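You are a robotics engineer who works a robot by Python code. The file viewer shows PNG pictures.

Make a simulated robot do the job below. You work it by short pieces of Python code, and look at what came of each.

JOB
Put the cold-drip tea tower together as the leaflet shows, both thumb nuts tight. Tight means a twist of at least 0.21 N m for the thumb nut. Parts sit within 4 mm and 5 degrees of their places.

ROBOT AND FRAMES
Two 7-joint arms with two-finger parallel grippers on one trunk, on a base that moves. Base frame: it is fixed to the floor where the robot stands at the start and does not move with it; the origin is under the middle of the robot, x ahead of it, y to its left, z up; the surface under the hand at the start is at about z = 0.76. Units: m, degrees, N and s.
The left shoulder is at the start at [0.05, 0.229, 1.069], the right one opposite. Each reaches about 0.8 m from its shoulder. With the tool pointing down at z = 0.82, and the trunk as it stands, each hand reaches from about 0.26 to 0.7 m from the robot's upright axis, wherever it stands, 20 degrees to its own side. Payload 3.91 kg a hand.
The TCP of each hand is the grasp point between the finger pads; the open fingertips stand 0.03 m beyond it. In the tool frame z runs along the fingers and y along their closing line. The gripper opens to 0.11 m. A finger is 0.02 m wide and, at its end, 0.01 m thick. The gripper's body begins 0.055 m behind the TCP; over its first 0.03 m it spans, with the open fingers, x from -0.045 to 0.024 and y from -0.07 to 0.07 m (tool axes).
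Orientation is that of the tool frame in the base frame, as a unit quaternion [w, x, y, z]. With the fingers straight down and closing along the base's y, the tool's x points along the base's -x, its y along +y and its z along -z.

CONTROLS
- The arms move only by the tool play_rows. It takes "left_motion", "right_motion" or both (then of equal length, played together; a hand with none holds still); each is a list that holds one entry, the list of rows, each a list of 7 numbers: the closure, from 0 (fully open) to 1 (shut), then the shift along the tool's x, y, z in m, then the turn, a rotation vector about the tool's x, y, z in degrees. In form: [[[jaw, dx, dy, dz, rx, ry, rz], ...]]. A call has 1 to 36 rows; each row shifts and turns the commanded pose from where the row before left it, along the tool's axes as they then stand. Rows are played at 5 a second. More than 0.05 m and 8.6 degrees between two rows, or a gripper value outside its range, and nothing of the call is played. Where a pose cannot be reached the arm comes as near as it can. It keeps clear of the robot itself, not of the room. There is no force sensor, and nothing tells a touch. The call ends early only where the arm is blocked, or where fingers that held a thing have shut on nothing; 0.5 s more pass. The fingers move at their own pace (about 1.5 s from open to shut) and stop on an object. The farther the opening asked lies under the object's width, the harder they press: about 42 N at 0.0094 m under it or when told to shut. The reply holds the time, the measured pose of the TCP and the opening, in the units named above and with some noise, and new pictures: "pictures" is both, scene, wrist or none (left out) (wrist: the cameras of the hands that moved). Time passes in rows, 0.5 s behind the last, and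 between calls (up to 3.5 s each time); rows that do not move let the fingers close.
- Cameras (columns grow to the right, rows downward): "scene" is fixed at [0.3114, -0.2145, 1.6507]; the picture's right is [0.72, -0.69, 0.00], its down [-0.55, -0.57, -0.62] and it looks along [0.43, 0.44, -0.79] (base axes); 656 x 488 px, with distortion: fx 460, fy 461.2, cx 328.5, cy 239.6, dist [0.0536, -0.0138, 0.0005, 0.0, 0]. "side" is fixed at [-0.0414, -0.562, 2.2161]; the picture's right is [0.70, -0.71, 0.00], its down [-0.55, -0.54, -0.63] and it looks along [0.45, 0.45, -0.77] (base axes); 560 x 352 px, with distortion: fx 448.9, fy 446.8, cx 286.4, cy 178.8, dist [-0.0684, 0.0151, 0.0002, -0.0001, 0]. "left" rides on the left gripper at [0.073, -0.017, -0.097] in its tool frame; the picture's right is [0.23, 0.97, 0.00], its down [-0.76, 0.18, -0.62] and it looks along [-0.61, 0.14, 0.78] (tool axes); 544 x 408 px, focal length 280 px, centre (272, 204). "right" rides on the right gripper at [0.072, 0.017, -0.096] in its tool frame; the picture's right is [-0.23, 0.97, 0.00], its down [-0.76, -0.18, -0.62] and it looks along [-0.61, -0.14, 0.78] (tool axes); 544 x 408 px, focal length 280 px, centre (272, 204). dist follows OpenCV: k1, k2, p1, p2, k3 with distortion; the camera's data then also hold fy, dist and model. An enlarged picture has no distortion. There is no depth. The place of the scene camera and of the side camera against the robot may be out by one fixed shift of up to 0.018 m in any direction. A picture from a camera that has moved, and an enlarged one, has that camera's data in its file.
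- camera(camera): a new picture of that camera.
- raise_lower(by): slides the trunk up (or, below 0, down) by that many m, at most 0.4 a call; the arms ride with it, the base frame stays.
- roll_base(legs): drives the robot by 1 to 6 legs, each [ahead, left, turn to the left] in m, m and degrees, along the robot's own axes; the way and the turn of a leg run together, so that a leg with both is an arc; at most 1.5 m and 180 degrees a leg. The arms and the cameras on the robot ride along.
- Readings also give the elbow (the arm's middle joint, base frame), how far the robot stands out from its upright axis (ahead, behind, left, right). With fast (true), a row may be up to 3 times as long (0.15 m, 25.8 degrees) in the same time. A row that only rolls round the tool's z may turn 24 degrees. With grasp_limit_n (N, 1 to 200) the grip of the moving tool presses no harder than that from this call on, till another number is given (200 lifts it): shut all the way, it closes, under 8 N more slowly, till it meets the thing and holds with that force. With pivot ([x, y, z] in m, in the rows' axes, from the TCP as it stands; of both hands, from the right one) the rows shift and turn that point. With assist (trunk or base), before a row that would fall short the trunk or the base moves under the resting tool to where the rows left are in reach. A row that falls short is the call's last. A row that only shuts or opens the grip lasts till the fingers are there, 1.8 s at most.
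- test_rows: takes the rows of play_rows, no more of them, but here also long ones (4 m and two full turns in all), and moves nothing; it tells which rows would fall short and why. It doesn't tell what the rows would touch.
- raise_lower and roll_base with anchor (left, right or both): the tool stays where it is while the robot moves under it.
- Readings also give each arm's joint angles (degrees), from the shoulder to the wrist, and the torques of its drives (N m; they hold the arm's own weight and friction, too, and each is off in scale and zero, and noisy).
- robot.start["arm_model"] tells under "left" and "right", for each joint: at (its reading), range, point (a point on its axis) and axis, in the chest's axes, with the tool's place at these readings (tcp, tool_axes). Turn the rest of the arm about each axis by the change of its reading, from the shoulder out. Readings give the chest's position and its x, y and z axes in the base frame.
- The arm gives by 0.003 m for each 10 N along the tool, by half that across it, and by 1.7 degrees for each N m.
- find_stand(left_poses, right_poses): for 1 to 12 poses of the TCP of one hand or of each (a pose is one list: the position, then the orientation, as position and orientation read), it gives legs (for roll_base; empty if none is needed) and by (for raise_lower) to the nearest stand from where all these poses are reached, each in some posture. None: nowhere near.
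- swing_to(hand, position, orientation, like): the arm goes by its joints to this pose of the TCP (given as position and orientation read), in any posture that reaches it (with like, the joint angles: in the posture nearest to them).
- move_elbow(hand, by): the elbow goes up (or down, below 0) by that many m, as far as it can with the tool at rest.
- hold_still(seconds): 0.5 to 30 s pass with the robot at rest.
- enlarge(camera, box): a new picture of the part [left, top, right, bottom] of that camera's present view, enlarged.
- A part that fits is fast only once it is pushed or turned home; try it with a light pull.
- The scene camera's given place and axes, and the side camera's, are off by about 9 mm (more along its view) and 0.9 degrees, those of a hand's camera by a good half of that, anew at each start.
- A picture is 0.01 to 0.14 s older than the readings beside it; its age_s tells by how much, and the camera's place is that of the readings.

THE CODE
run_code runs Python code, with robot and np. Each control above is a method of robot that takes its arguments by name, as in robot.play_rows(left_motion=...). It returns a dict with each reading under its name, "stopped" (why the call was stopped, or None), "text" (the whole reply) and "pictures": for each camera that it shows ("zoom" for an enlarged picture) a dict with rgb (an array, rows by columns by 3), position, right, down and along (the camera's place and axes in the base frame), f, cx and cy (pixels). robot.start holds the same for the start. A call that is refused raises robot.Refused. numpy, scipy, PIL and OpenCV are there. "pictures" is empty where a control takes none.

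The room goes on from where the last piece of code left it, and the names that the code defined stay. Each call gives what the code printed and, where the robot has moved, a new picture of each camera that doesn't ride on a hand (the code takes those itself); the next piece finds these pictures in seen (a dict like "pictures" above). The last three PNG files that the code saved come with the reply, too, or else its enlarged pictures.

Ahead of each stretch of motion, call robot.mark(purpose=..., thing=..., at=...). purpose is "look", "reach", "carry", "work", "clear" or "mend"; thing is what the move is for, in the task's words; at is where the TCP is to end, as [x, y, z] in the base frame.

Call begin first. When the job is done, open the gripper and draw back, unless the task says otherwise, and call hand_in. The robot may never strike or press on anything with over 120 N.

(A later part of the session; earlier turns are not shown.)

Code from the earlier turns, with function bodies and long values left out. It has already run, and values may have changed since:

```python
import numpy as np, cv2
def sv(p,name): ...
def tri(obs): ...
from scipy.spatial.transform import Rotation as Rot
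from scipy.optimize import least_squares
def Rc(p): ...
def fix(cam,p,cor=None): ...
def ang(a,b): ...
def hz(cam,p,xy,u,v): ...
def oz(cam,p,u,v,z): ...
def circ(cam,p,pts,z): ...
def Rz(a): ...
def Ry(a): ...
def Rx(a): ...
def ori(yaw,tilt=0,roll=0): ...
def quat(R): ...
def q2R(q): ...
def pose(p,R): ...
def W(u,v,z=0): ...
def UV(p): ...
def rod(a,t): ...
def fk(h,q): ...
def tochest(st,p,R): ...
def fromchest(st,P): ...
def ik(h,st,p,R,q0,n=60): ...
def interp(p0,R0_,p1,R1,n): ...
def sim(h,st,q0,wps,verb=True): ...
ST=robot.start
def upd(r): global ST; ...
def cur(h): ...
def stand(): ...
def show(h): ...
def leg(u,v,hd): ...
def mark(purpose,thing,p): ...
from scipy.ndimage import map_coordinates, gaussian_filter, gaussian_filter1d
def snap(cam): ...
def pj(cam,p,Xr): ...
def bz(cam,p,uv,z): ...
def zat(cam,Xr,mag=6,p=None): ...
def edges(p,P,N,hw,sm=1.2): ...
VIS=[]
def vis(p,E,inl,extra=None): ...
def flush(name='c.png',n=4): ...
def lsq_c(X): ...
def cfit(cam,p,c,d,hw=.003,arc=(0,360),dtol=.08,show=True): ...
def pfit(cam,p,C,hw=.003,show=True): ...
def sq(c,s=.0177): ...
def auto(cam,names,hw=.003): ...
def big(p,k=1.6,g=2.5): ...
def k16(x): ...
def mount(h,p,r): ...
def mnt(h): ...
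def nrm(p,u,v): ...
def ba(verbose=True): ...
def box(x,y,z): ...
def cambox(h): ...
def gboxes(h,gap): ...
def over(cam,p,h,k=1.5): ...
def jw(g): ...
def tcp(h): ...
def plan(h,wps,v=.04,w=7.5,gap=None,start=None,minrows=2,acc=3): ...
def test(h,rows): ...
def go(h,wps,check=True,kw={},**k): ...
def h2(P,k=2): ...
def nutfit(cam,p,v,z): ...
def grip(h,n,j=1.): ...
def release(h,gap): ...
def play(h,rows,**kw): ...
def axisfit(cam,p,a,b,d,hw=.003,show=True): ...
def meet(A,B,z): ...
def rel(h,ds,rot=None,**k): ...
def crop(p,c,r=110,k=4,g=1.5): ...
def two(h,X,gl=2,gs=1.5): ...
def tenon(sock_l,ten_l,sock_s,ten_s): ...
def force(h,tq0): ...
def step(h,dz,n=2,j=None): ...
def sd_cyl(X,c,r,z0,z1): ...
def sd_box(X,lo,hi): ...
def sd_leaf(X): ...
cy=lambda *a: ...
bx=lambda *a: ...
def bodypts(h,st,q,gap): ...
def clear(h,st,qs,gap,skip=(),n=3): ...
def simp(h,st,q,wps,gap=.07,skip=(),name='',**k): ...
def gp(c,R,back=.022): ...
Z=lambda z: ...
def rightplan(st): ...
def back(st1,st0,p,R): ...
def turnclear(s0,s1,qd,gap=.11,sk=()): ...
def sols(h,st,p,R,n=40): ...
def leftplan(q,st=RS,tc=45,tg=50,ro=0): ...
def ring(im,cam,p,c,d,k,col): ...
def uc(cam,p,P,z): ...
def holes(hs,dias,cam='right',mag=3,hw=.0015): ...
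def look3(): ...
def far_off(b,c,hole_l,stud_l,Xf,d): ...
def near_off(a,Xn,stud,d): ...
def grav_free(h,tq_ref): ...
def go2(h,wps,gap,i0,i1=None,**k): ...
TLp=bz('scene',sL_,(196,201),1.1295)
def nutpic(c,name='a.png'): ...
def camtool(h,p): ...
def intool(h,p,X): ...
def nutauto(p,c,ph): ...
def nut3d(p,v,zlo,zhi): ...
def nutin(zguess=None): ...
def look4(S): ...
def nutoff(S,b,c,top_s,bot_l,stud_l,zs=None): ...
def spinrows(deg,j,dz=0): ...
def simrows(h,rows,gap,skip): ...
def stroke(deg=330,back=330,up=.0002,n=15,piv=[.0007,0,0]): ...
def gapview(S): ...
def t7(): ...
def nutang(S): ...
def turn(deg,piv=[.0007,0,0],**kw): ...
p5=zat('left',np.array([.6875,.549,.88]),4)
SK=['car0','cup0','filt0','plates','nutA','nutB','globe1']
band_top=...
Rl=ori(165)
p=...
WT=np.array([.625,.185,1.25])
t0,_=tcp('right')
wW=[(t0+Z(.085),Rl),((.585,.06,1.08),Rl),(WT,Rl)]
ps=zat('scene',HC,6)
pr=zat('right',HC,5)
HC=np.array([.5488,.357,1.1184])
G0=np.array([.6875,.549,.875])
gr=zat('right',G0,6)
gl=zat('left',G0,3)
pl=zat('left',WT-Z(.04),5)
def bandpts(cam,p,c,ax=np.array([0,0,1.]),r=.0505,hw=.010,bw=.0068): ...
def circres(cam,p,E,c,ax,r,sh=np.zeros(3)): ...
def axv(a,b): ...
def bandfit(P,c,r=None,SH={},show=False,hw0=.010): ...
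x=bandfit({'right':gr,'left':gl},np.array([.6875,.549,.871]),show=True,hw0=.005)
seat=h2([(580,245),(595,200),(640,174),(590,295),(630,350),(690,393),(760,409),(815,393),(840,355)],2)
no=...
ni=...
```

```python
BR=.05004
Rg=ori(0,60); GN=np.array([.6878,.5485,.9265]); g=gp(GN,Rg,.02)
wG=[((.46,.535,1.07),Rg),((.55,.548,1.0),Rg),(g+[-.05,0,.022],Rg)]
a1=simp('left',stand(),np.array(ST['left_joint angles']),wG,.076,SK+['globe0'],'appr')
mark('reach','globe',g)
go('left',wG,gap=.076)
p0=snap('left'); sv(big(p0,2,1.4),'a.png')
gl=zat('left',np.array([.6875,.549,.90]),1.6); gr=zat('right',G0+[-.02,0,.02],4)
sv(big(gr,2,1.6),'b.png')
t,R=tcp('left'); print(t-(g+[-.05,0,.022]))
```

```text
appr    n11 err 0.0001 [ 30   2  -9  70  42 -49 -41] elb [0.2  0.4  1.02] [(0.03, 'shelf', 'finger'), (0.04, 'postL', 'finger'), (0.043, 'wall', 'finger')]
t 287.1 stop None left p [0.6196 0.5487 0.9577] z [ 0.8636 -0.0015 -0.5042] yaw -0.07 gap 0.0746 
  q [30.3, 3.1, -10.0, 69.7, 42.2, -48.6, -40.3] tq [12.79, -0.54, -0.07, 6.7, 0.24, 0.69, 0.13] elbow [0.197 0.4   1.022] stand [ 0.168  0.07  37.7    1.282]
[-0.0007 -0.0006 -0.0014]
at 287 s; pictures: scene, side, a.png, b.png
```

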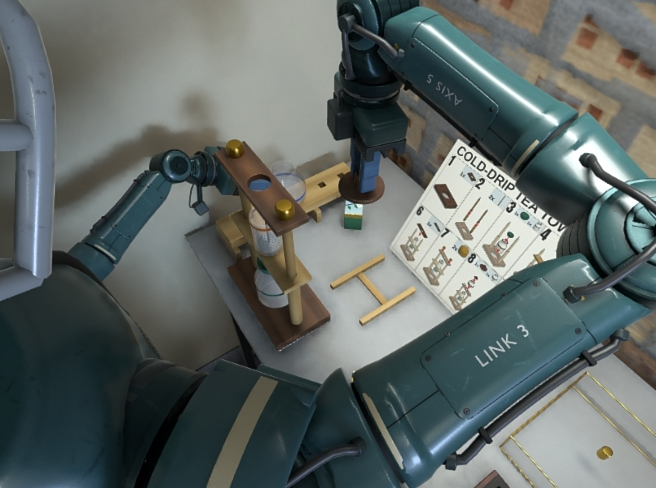

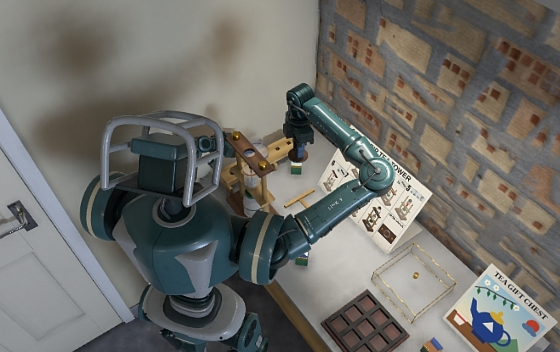

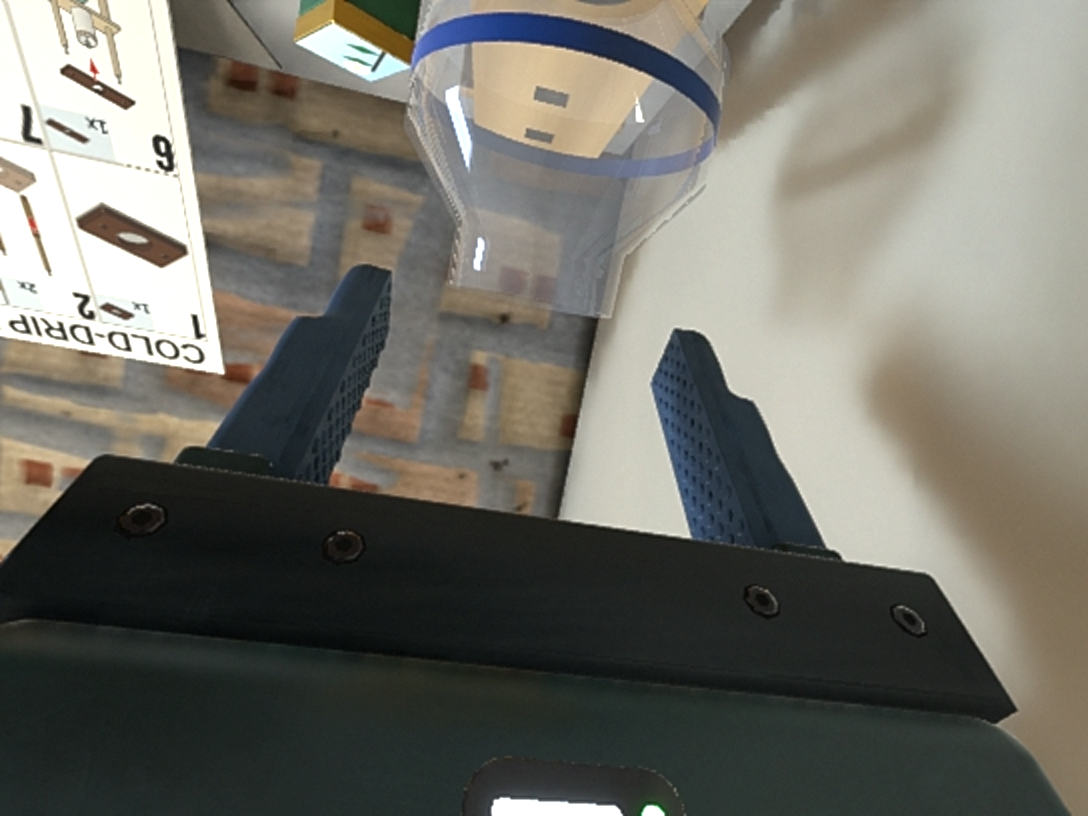

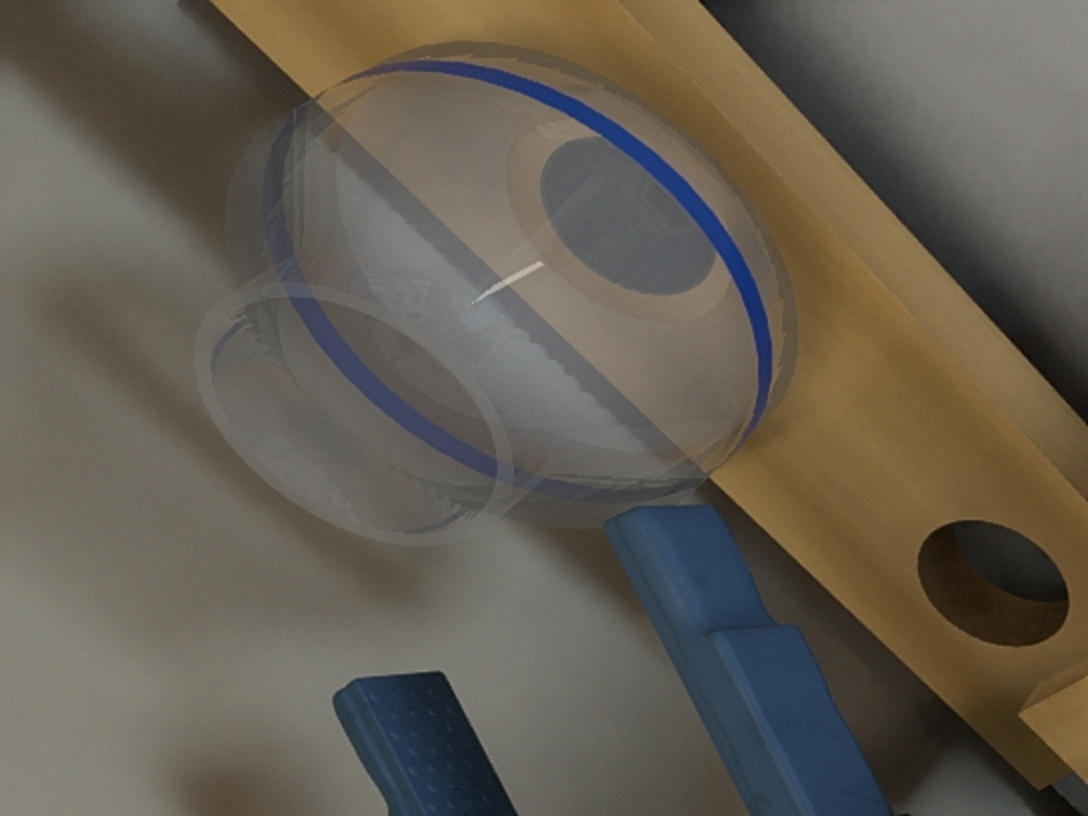

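```python
VIS.clear()
xs=[bandfit({'left':zat('left',np.array([.6875,.549,.885]),2.5)},np.array([.6878,.5485,.8704]),r=BR,hw0=.004) for _ in range(3)]
xb=np.mean(xs,0); print(xb[:3], tcp('left')[0])
for z in (.9124,.9324):
    print(z,(pj('left',p0,np.r_[xb[0],xb[1]+.0285,z])*2).round(),(pj('left',p0,np.r_[xb[0],xb[1]-.0285,z])*2).round())
sv(big(gl,1,1.3),'a.png')
```

```text
band [0.6883 0.5488 0.8689] tilt [-0.16 -0.03] r 0.05004 {'left': 72} med res 0.18
band [0.6882 0.5488 0.869 ] tilt [-0.15 -0.02] r 0.05004 {'left': 72} med res 0.18
band [0.6884 0.5488 0.8689] tilt [-0.17 -0.02] r 0.05004 {'left': 72} med res 0.16
[0.6883 0.5488 0.8689] [0.6198 0.5479 0.9571]
0.9124 [619. 264.] [456. 229.]
0.9324 [607. 321.] [447. 289.]
at 287 s; pictures: a.png
```

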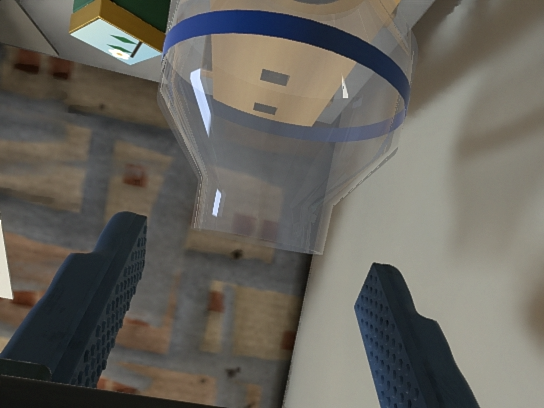

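```python
GN=np.array([.6883,.5488,.9242]); g=gp(GN,Rg,.02)
mark('reach','globe',g)
go('left',[(g,Rg)],v=.025)
t,R=tcp('left'); print('off mm',((t+R[:,2]*.02-GN)*1000).round(1))
gr=zat('right',G0+[-.01,0,.03],5); sv(big(gr,2,1.6),'b.png'); sv(big(zat('left',GN,2),2,1.3),'a.png')
```

```text
t 288.4 stop None left p [0.6714 0.5486 0.9338] z [ 0.8636 -0.0015 -0.5042] yaw -0.07 gap 0.0746 
  q [40.3, -1.5, -11.0, 48.5, 46.4, -39.4, -48.6] tq [14.3, -1.96, -0.18, 6.88, 0.22, 0.54, 0.12] elbow [0.245 0.403 1.059] stand [ 0.168  0.07  37.7    1.282]
off mm [ 0.4  0.1 -0.3]
at 288 s; pictures: scene, side, b.png, a.png
```

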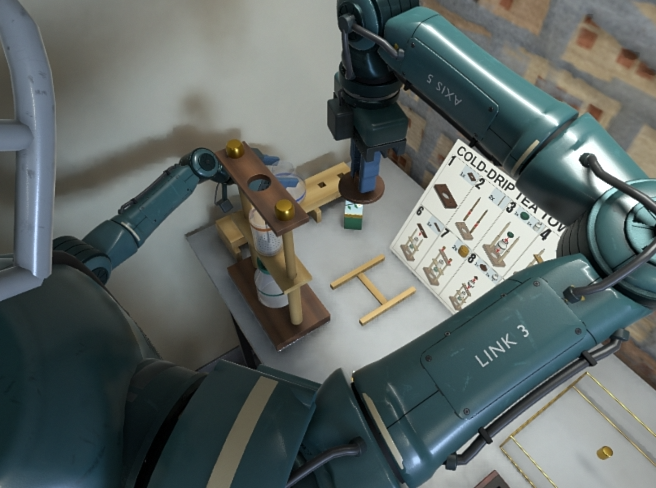

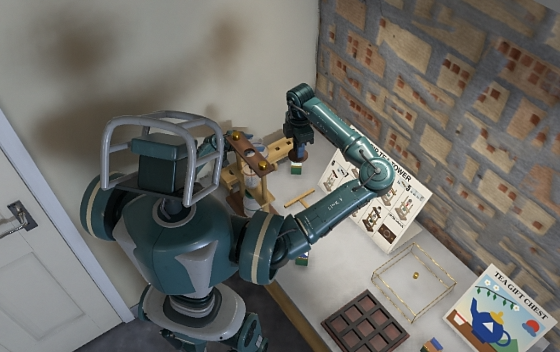

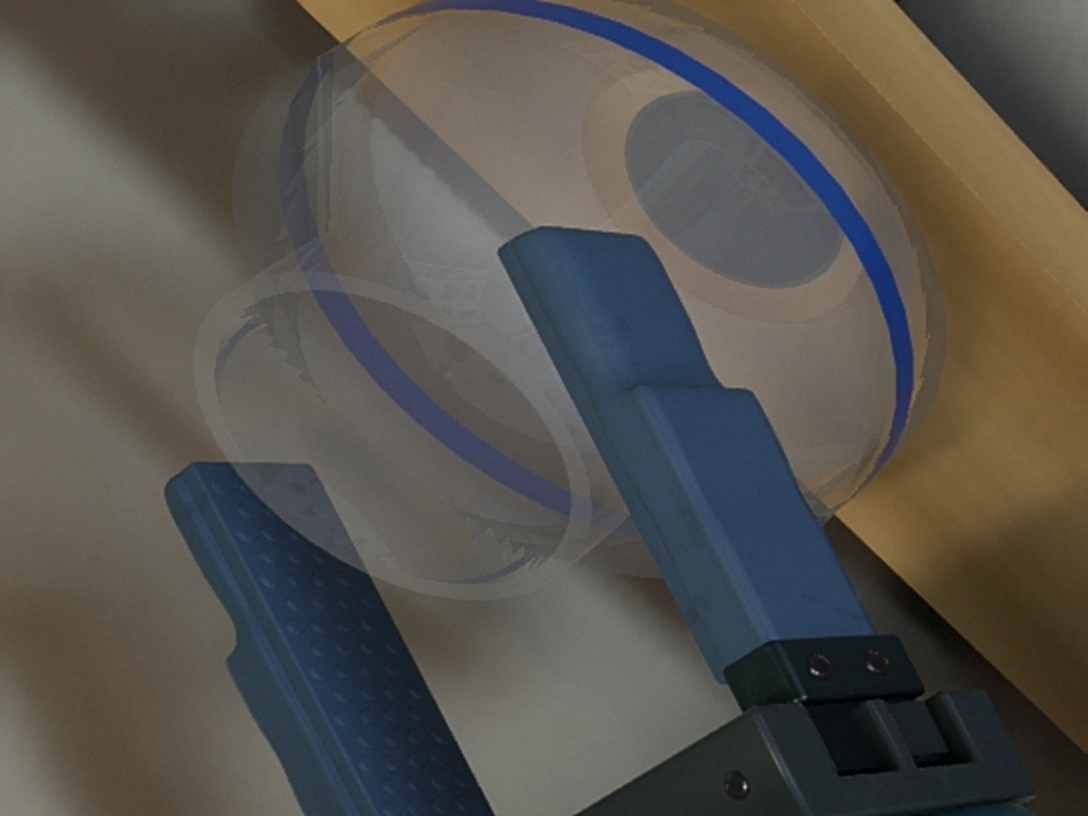

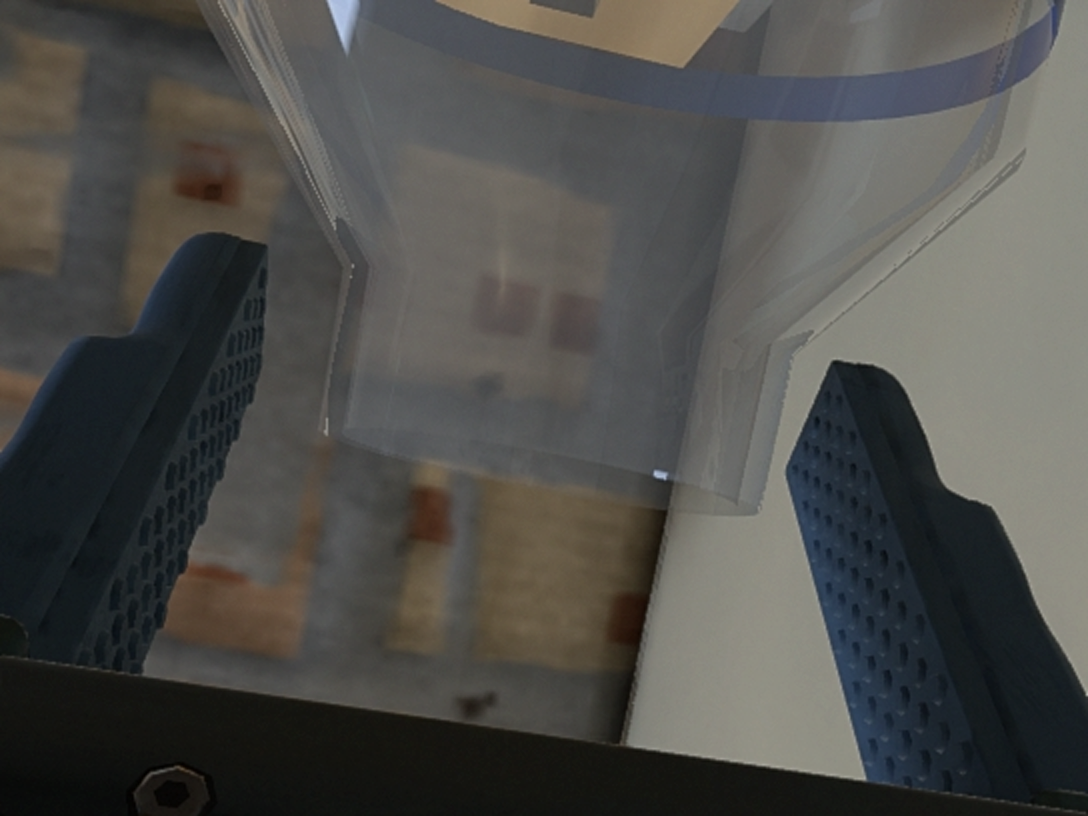

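```python
pz=zat('left',GN,2)
t,R=camtool('left',pz)
for s in(-1,1): print((pj('left',pz,t+R@[.01,s*.0373,.03])*2).round(1))
F=fix('left',pz); cp=UV(F['position']); print(cp)
def sil(c,z):
    d=c[:2]-cp[:2]; L=np.linalg.norm(d); d/=L; n=np.array([-d[1],d[0]]); r=.0285; k=r/L
    return [pj('left',pz,np.r_[c[:2]+r*(s*n*np.sqrt(1-k*k)-d*k),z])*2 for s in(-1,1)]
s=least_squares(lambda x:np.r_[sil(x,x[2])[0]-[323,433],sil(x,x[2])[1]-[759,513],sil(x,x[3])[0]-[350,265],sil(x,x[3])[1]-[795,352]],[*GN[:2],.931,.91],x_scale=.001)
print(s.x,s.fun.round(1),'grasp pt',t+R[:,2]*.02)
sv(big(pz,2,1.3),'a.png')
```

```text
[274.4 245.6]
[828.8 358.2]
[0.5434 0.5336 0.9187]
[0.6885 0.5504 0.9319 0.9111] [ 0.1 -1.6  0.2  1.7  0.2 -0.2 -0.6  0.1] grasp pt [0.6886 0.5492 0.924 ]
at 288 s; pictures: a.png
```

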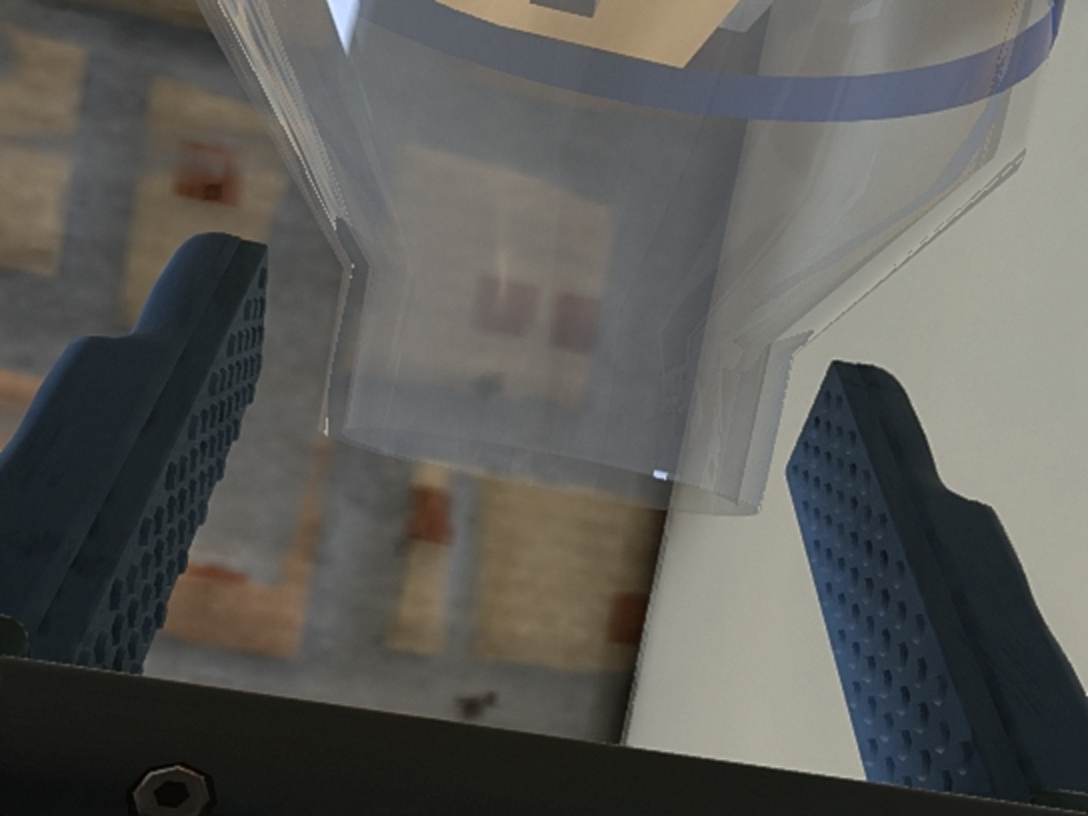

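```python
t,R=tcp('left'); d=R.T@np.array([0,.0012,.0014])
play('left',[[jw(.066),*map(float,d),0,0,0],[jw(.066),0,0,0,0,0,0],[1.,0,0,0,0,0,0]],grasp_limit_n=24); show('left')
tq0=np.array(ST['left_joint torques']); tG0=np.mean([camtool('left',snap('left'))[0] for _ in range(4)],0)
gr=zat('right',G0+[-.0,0,.01],5); xg=bandfit({'right':gr},np.array([.6868,.549,.8717]),r=BR,hw0=.004); sv(big(gr,2,1.6),'b.png'); sv(big(zat('left',GN,2),2,1.3),'a.png'); print(tG0)
```

```text
t 290.2 stop None left p [0.6706 0.5509 0.9352] z [ 0.865  -0.0014 -0.5019] yaw -0.08 gap 0.0578 
  q [40.3, -1.4, -10.9, 48.6, 46.7, -39.5, -48.9] tq [14.71, -1.32, -0.03, 6.51, 0.33, 0.59, 0.08] elbow [0.245 0.404 1.06 ] stand [ 0.168  0.07  37.7    1.282]
band [0.6869 0.549  0.8718] tilt [0.07 0.01] r 0.05004 {'right': 81} med res 0.12
[0.6704 0.5502 0.9349]
at 290 s; pictures: scene, side, b.png, a.png
```

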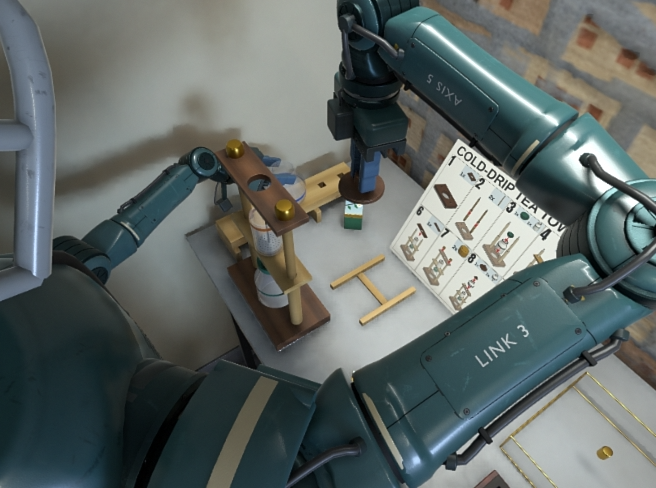

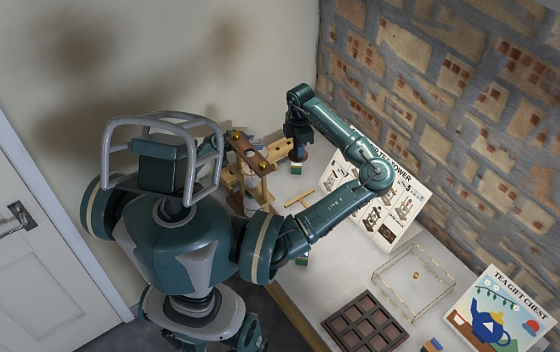

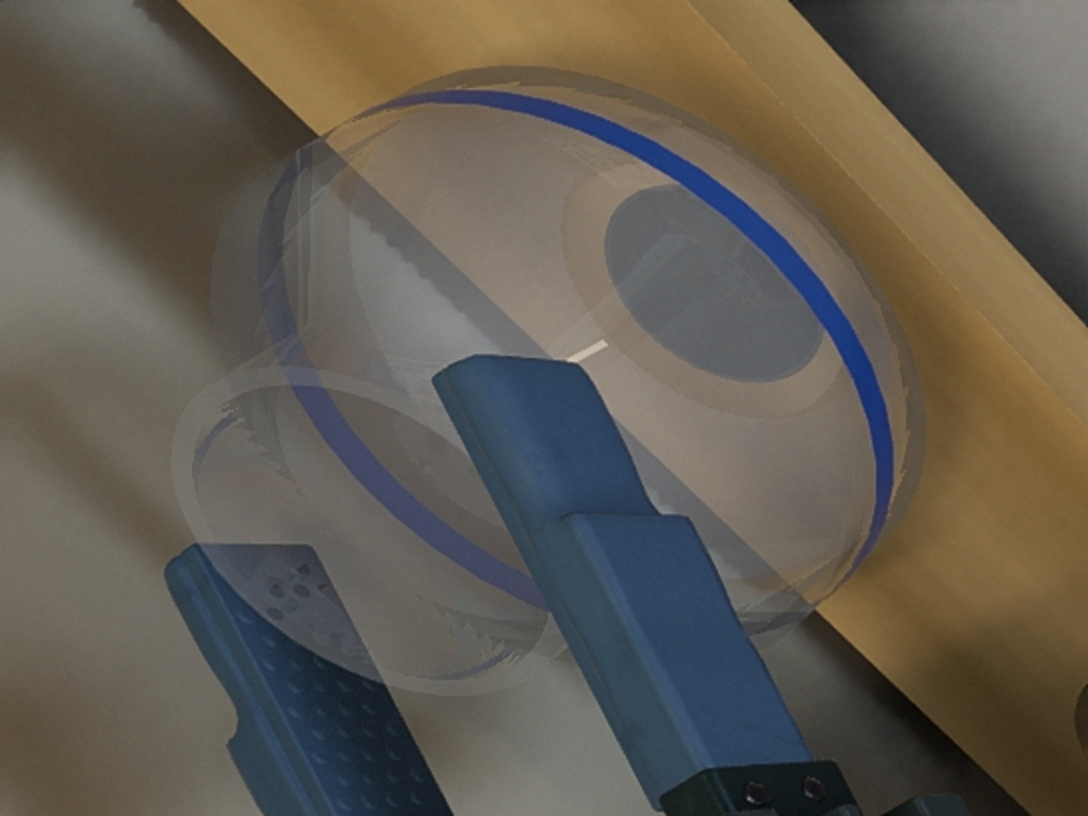

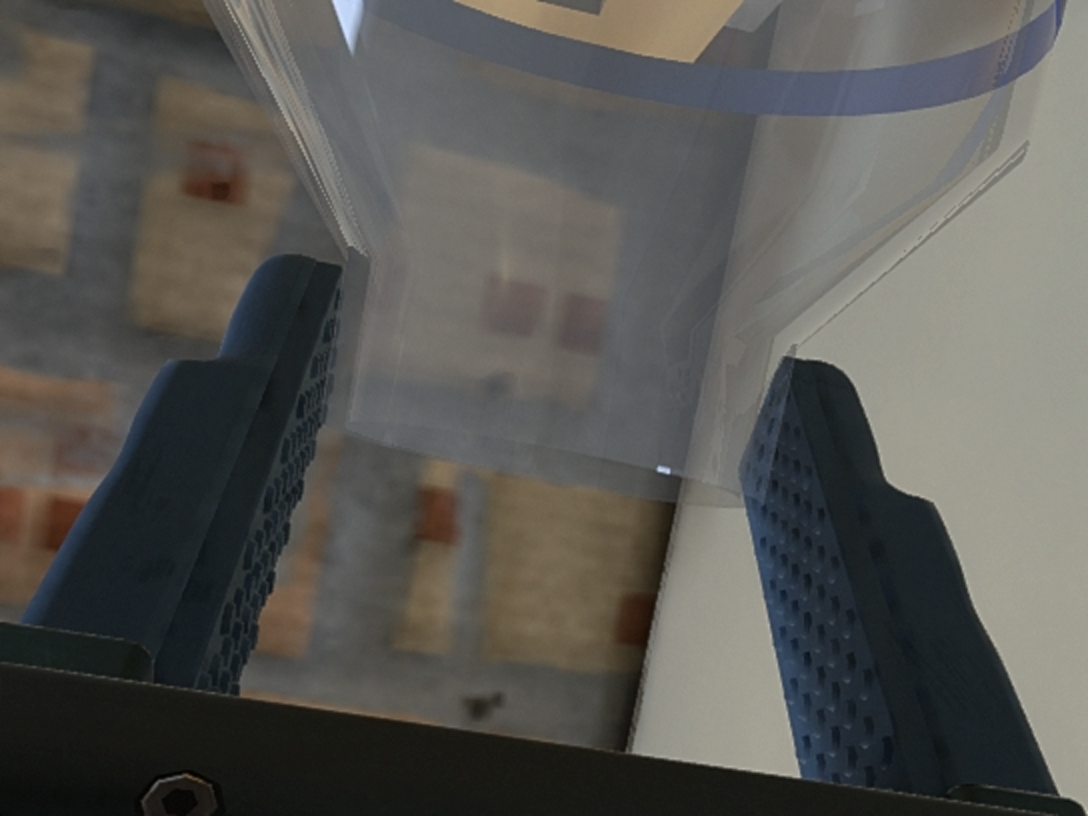

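```python
t0,R0g=tcp('left')
tgG=tG0+(HC-np.array([.6868,.549,.8266]))
mark('carry','globe',tgG)
rel('left',[[0,0,.02],[0,0,.085]],v=.02)
gr=zat('right',G0+[0,0,.075],3.5); xg=bandfit({'right':gr},np.array([.6868,.549,.8717+.084]),r=BR,hw0=.006); sv(big(gr,2,1.6),'b.png'); sv(big(zat('left',GN+Z(.085),2),2,1.3),'a.png')
gs=zat('scene',G0+[0,0,.075],6); sv(big(gs,2,1.2),'c.png')
for dz in (.045,.057,.085,.095): print(dz,(pj('right',gr,xg[:3]-dz*axv(*xg[3:5]))*2).round())
```

```text
t 292.0 stop None left p [0.6711 0.5506 1.0202] z [ 0.8645 -0.0003 -0.5026] yaw 0.03 gap 0.0578 
  q [41.3, -0.9, -10.2, 63.2, 37.4, -51.8, -35.4] tq [16.65, -2.01, -0.05, 7.26, 0.55, 1.0, 0.06] elbow [0.245 0.412 1.063] stand [ 0.168  0.071 37.7    1.282]
band [0.6863 0.5487 0.9566] tilt [0.31 0.13] r 0.05004 {'right': 76} med res 0.1
0.045 [422. 336.]
0.057 [451. 315.]
0.085 [514. 269.]
0.095 [535. 253.]
at 292 s; pictures: scene, side, b.png, a.png, c.png
```

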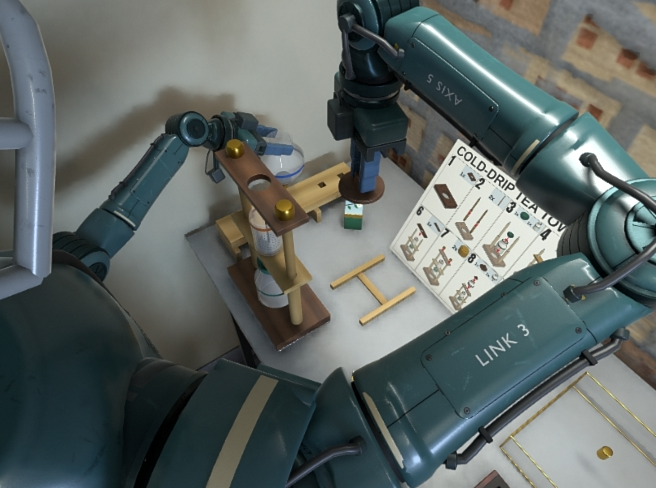

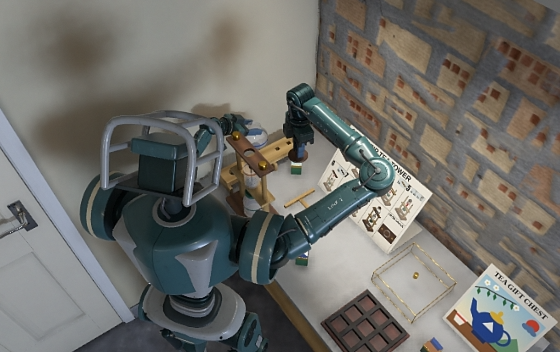

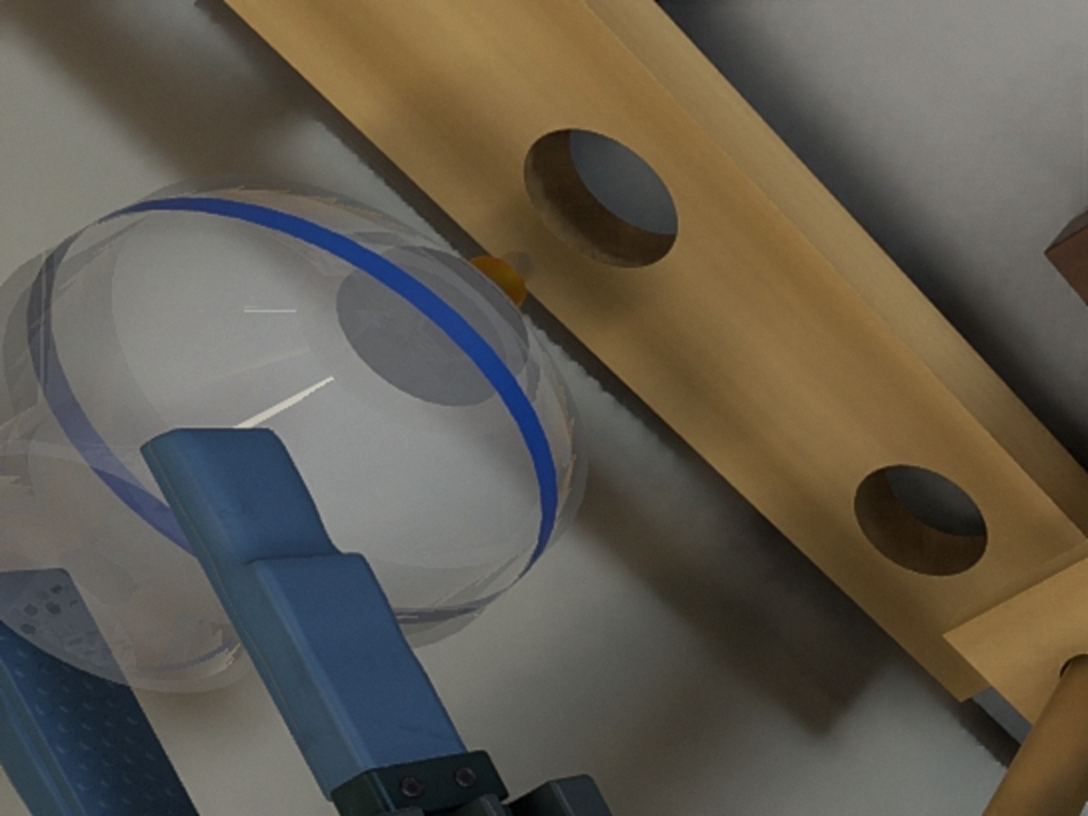

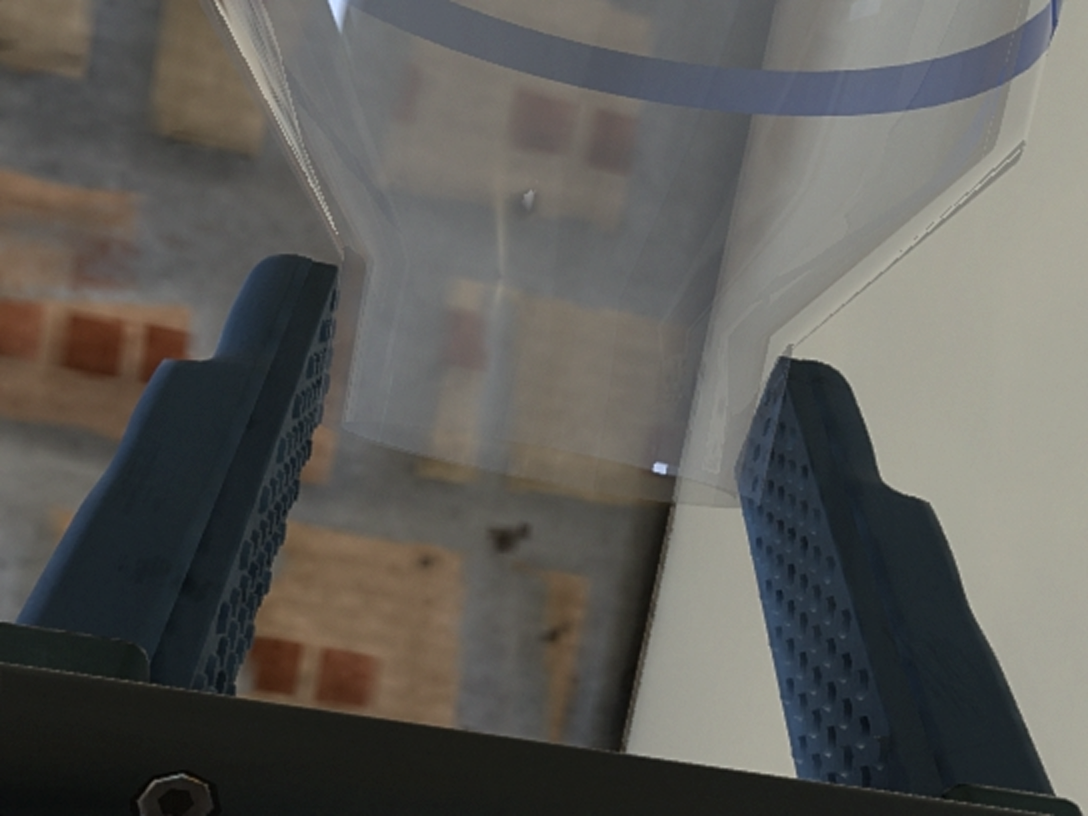

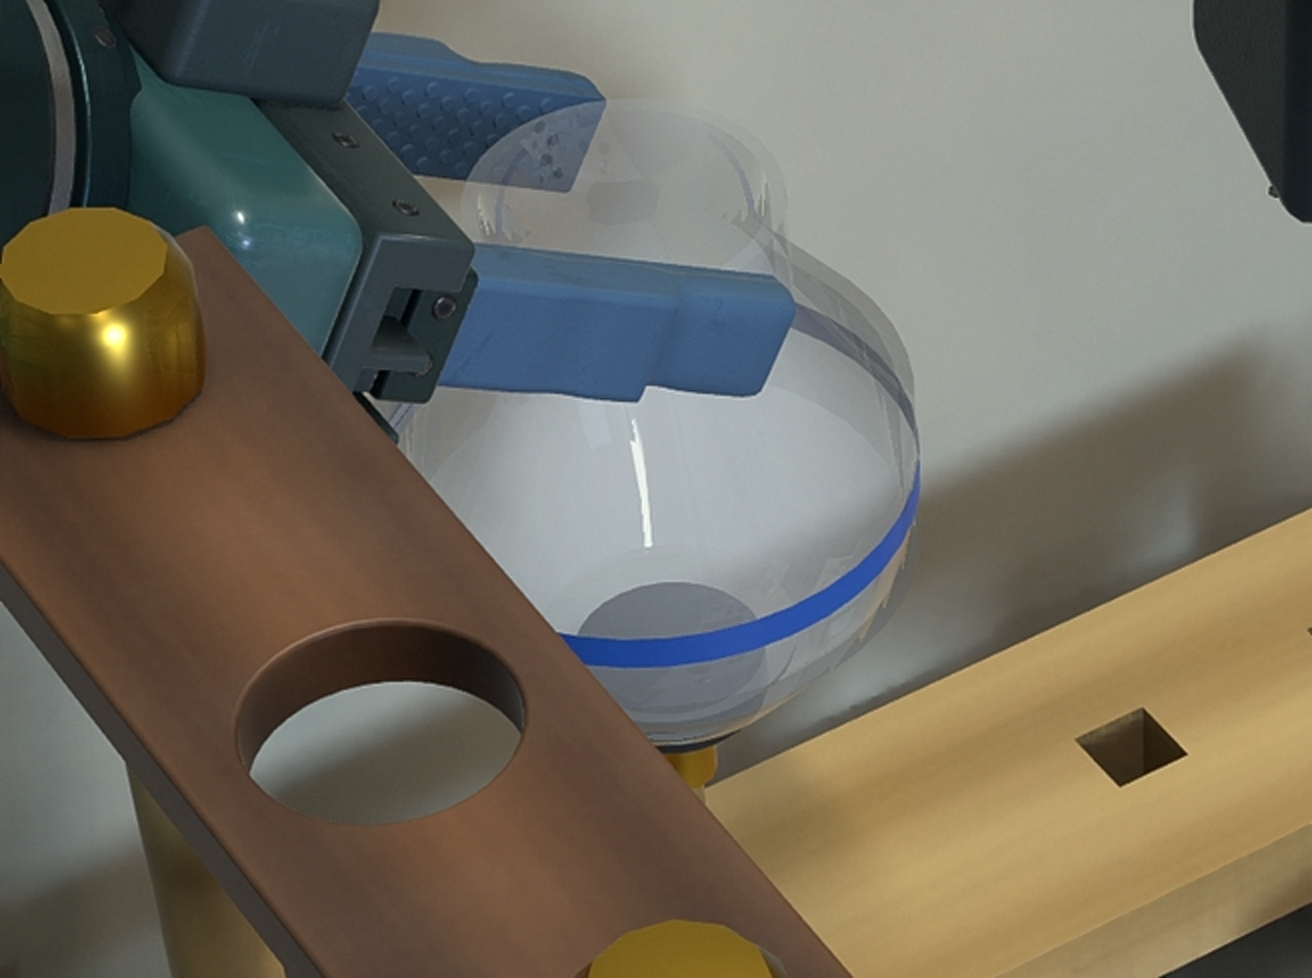

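```python
t0,R0g=tcp('left'); Rg=ori(0,60)
EG=Rg.T@(np.array([.6868,.549,.8266])-tG0)   # seat centre in the tool frame
Rt=ori(-8,60.2); tg=HC-Rt@EG
wC=[((.648,.552,1.17),Rg),((.612,.51,1.285),Rg),(tg+[.032,.042,.064],Rt),(tg+Z(.06),Rt),(tg+Z(.024),Rt)]
simp('left',stand(),np.array(ST['left_joint angles']),wC[:-1],.058,SK+['globe0'],'carry',v=.035)
rows=plan('left',wC,v=.035); p,R=t0.copy(),R0g.copy()
for r in rows:
    p=p+R@r[1:4]; R=R@Rot.from_rotvec(r[4:],degrees=True).as_matrix(); s=p+R@EG
    dpl=np.linalg.norm(np.maximum(abs(s[:2]-HC[:2])-[.03,.112],0))
    print(s.round(3),'to plate edge %.3f'%dpl,'to nut %.3f'%np.linalg.norm(s[:2]-TLp[:2]),'tip over plate %.3f'%(s[2]-.046-HC[2]))
print(test('left',rows)[:200])
```

```text
carry   n16 err 0.0000 [  49   -6  -18  122   32 -106    3] elb [0.28 0.4  1.09] [(0.033, 'top', 'body'), (0.04, 'wall', 'body'), (0.047, 'postL', 'body')]
[0.686 0.549 0.92 ] to plate edge 0.134 to nut 0.172 tip over plate -0.245
[0.684 0.55  0.939] to plate edge 0.133 to nut 0.171 tip over plate -0.225
[0.681 0.55  0.97 ] to plate edge 0.130 to nut 0.169 tip over plate -0.194
[0.676 0.551 1.004] to plate edge 0.127 to nut 0.165 tip over plate -0.161
[0.67  0.551 1.036] to plate edge 0.122 to nut 0.161 tip over plate -0.128
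[0.663 0.551 1.069] to plate edge 0.117 to nut 0.156 tip over plate -0.096
[0.655 0.545 1.106] to plate edge 0.108 to nut 0.146 tip over plate -0.058
[0.645 0.533 1.144] to plate edge 0.093 to nut 0.131 tip over plate -0.020
[0.635 0.518 1.171] to plate edge 0.075 to nut 0.113 tip over plate 0.006
[0.624 0.5   1.178] to plate edge 0.054 to nut 0.093 tip over plate 0.014
[0.611 0.47  1.18 ] to plate edge 0.033 to nut 0.067 tip over plate 0.016
[0.598 0.434 1.182] to plate edge 0.019 to nut 0.049 tip over plate 0.017
[0.582 0.401 1.182] to plate edge 0.003 to nut 0.053 tip over plate 0.018
[0.558 0.368 1.181] to plate edge 0.000 to nut 0.076 tip over plate 0.017
[0.549 0.357 1.174] to plate edge 0.000 to nut 0.087 tip over plate 0.010
[0.549 0.357 1.153] to plate edge 0.000 to nut 0.087 tip over plate -0.011
[0.549 0.357 1.142] to plate edge 0.000 to nut 0.087 tip over plate -0.022
every row is in reach
at 292 s; pictures: scene, side
```

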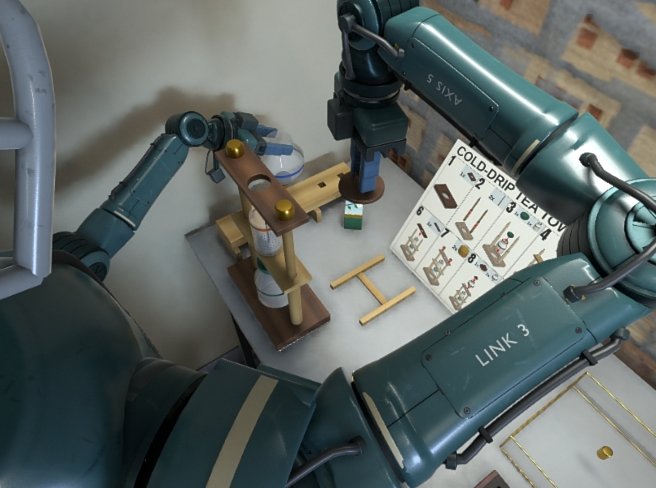

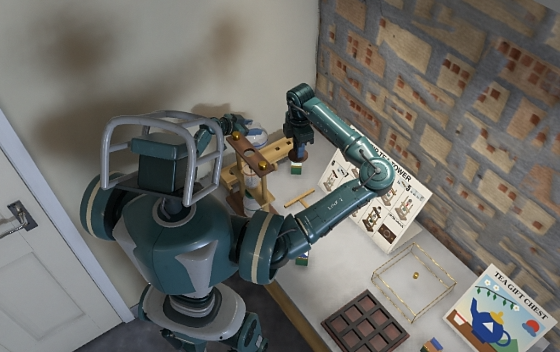

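```python
mark('carry','globe',tg)
go('left',wC[:3]+[(tg+Z(.056),Rt)],v=.035)
def globenow(dz,save=True):
    c=HC+Z(.045+dz); gr=zat('right',c-Z(.015),2.0); gs=zat('scene',c-Z(.02),5)
    a=bandfit({'right':gr},c,r=BR,hw0=.007); b=bandfit({'scene':gs},c,r=BR,hw0=.007); x=bandfit({'right':gr,'scene':gs},c,r=BR,hw0=.007)
    for nm,y in(('right',a),('scene',b),('both',x)): print(nm,'plug end off mm',((y[:3]-.057*axv(*y[3:5])-HC)*1000).round(2))
    if save: sv(big(gr,2,1.6),'a.png'); sv(big(gs,2,1.2),'b.png')
    return x,gr,gs
x,gr,gs=globenow(.056)
```

```text
t 295.7 stop None left p [0.5308 0.3607 1.283 ] z [ 0.8632 -0.1187 -0.4907] yaw -7.97 gap 0.0578 
  q [48.8, -2.1, -20.0, 122.2, 34.3, -103.6, 6.0] tq [12.02, -2.07, 1.21, 2.79, -0.13, 1.37, 0.0] elbow [0.271 0.417 1.092] stand [ 0.168  0.071 37.7    1.282]
band [0.5612 0.3273 1.2334] tilt [-2.05  3.85] r 0.05004 {'right': 37} med res 0.17
band [0.5477 0.3569 1.2177] tilt [-0.67 -0.18] r 0.05004 {'scene': 69} med res 0.08
band [0.5481 0.358  1.2168] tilt [-0.72 -0.31] r 0.05004 {'right': 29, 'scene': 70} med res 0.14
right plug end off mm [ 14.46 -33.49  58.17]
scene plug end off mm [-0.48  0.06 42.33]
both plug end off mm [-0.    1.27 41.42]
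at 296 s; pictures: scene, side, a.png, b.png
```

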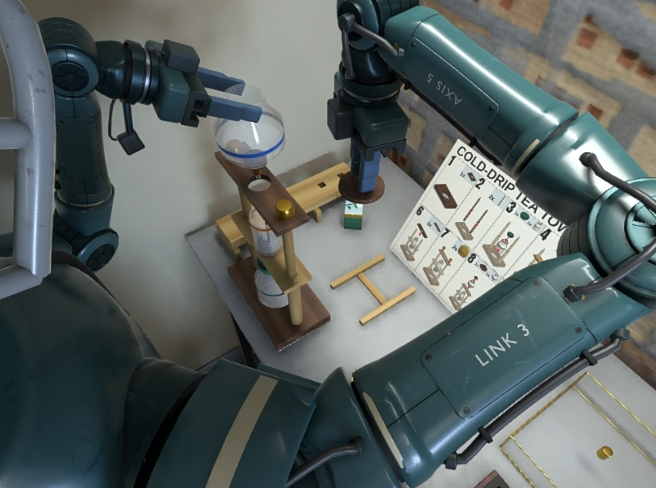

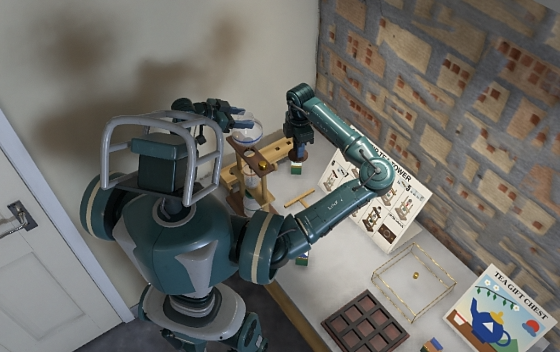

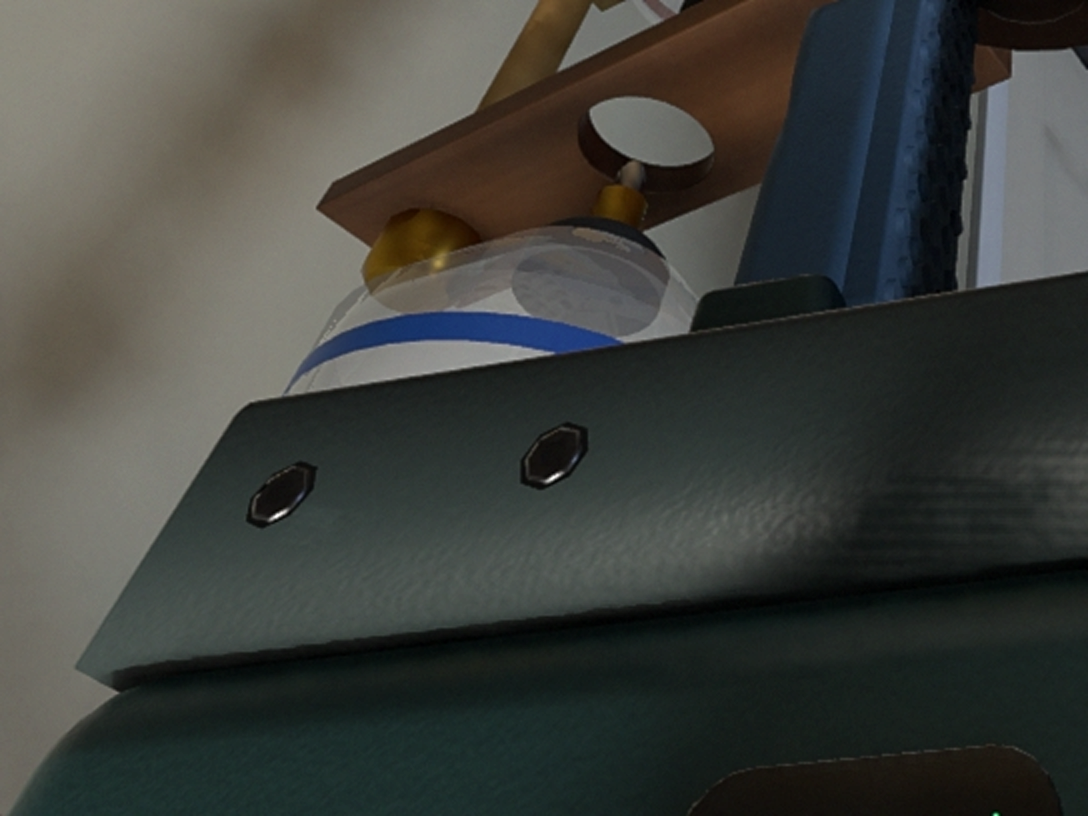

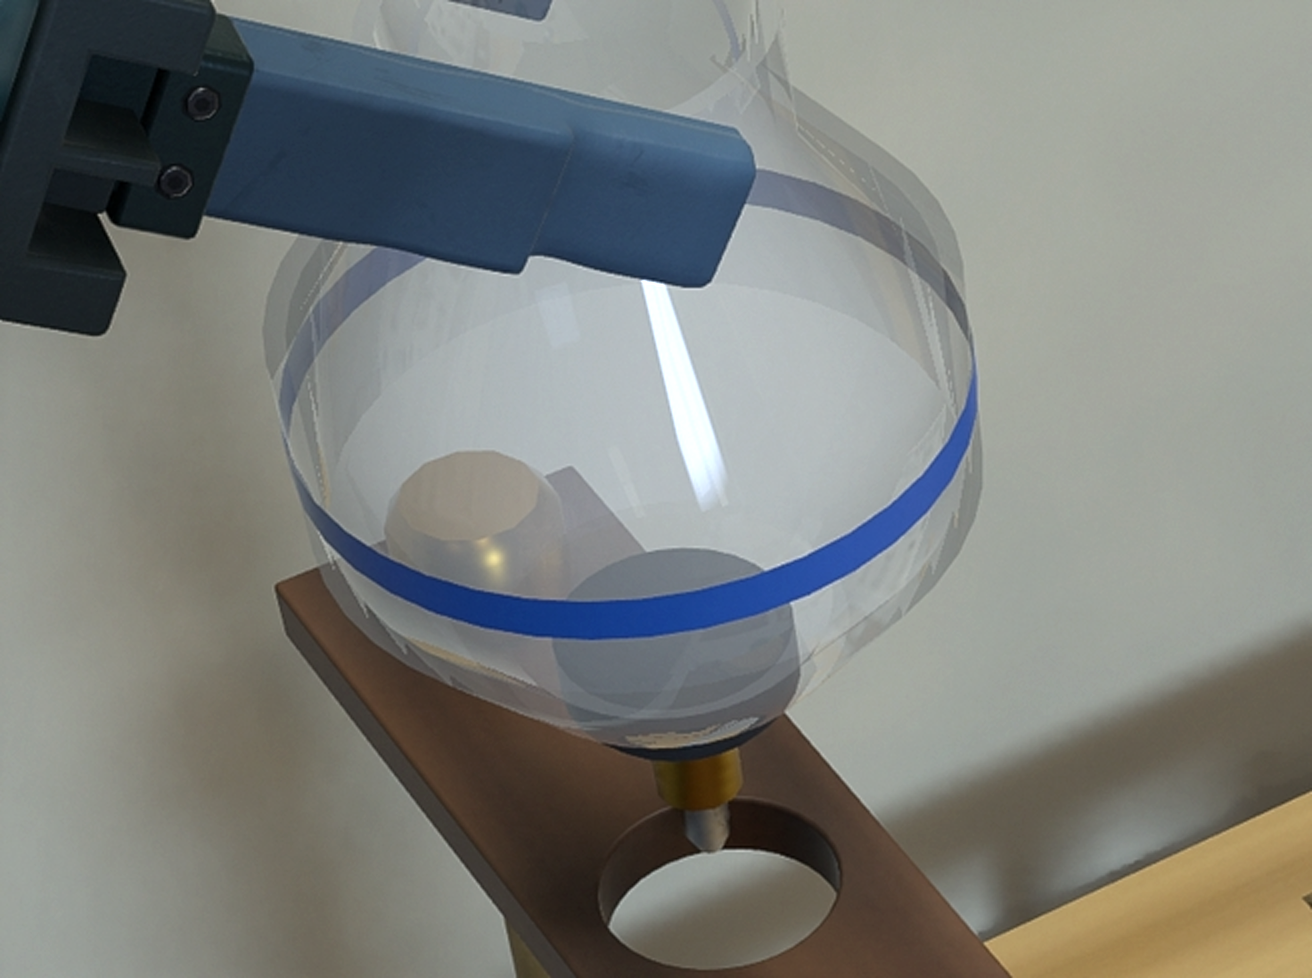

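```python
ps=zat('scene',HC+Z(.02),6); pr=zat('right',HC+Z(.022),5)
sv(big(ps,2,1.2),'a.png'); sv(big(pr,2,1.7),'b.png')
hs=cfit('scene',ps,HC,.0394,.002,show=False); hr=cfit('right',pr,HC,.0394,.002,show=False); print(hs,hr)
```

```text
(array([0.549 , 0.3567, 1.1184]), np.float64(0.03955329662749829), 60) (array([0.5486, 0.3573, 1.1184]), np.float64(0.03940322052183252), 49)
at 296 s; pictures: a.png, b.png
```

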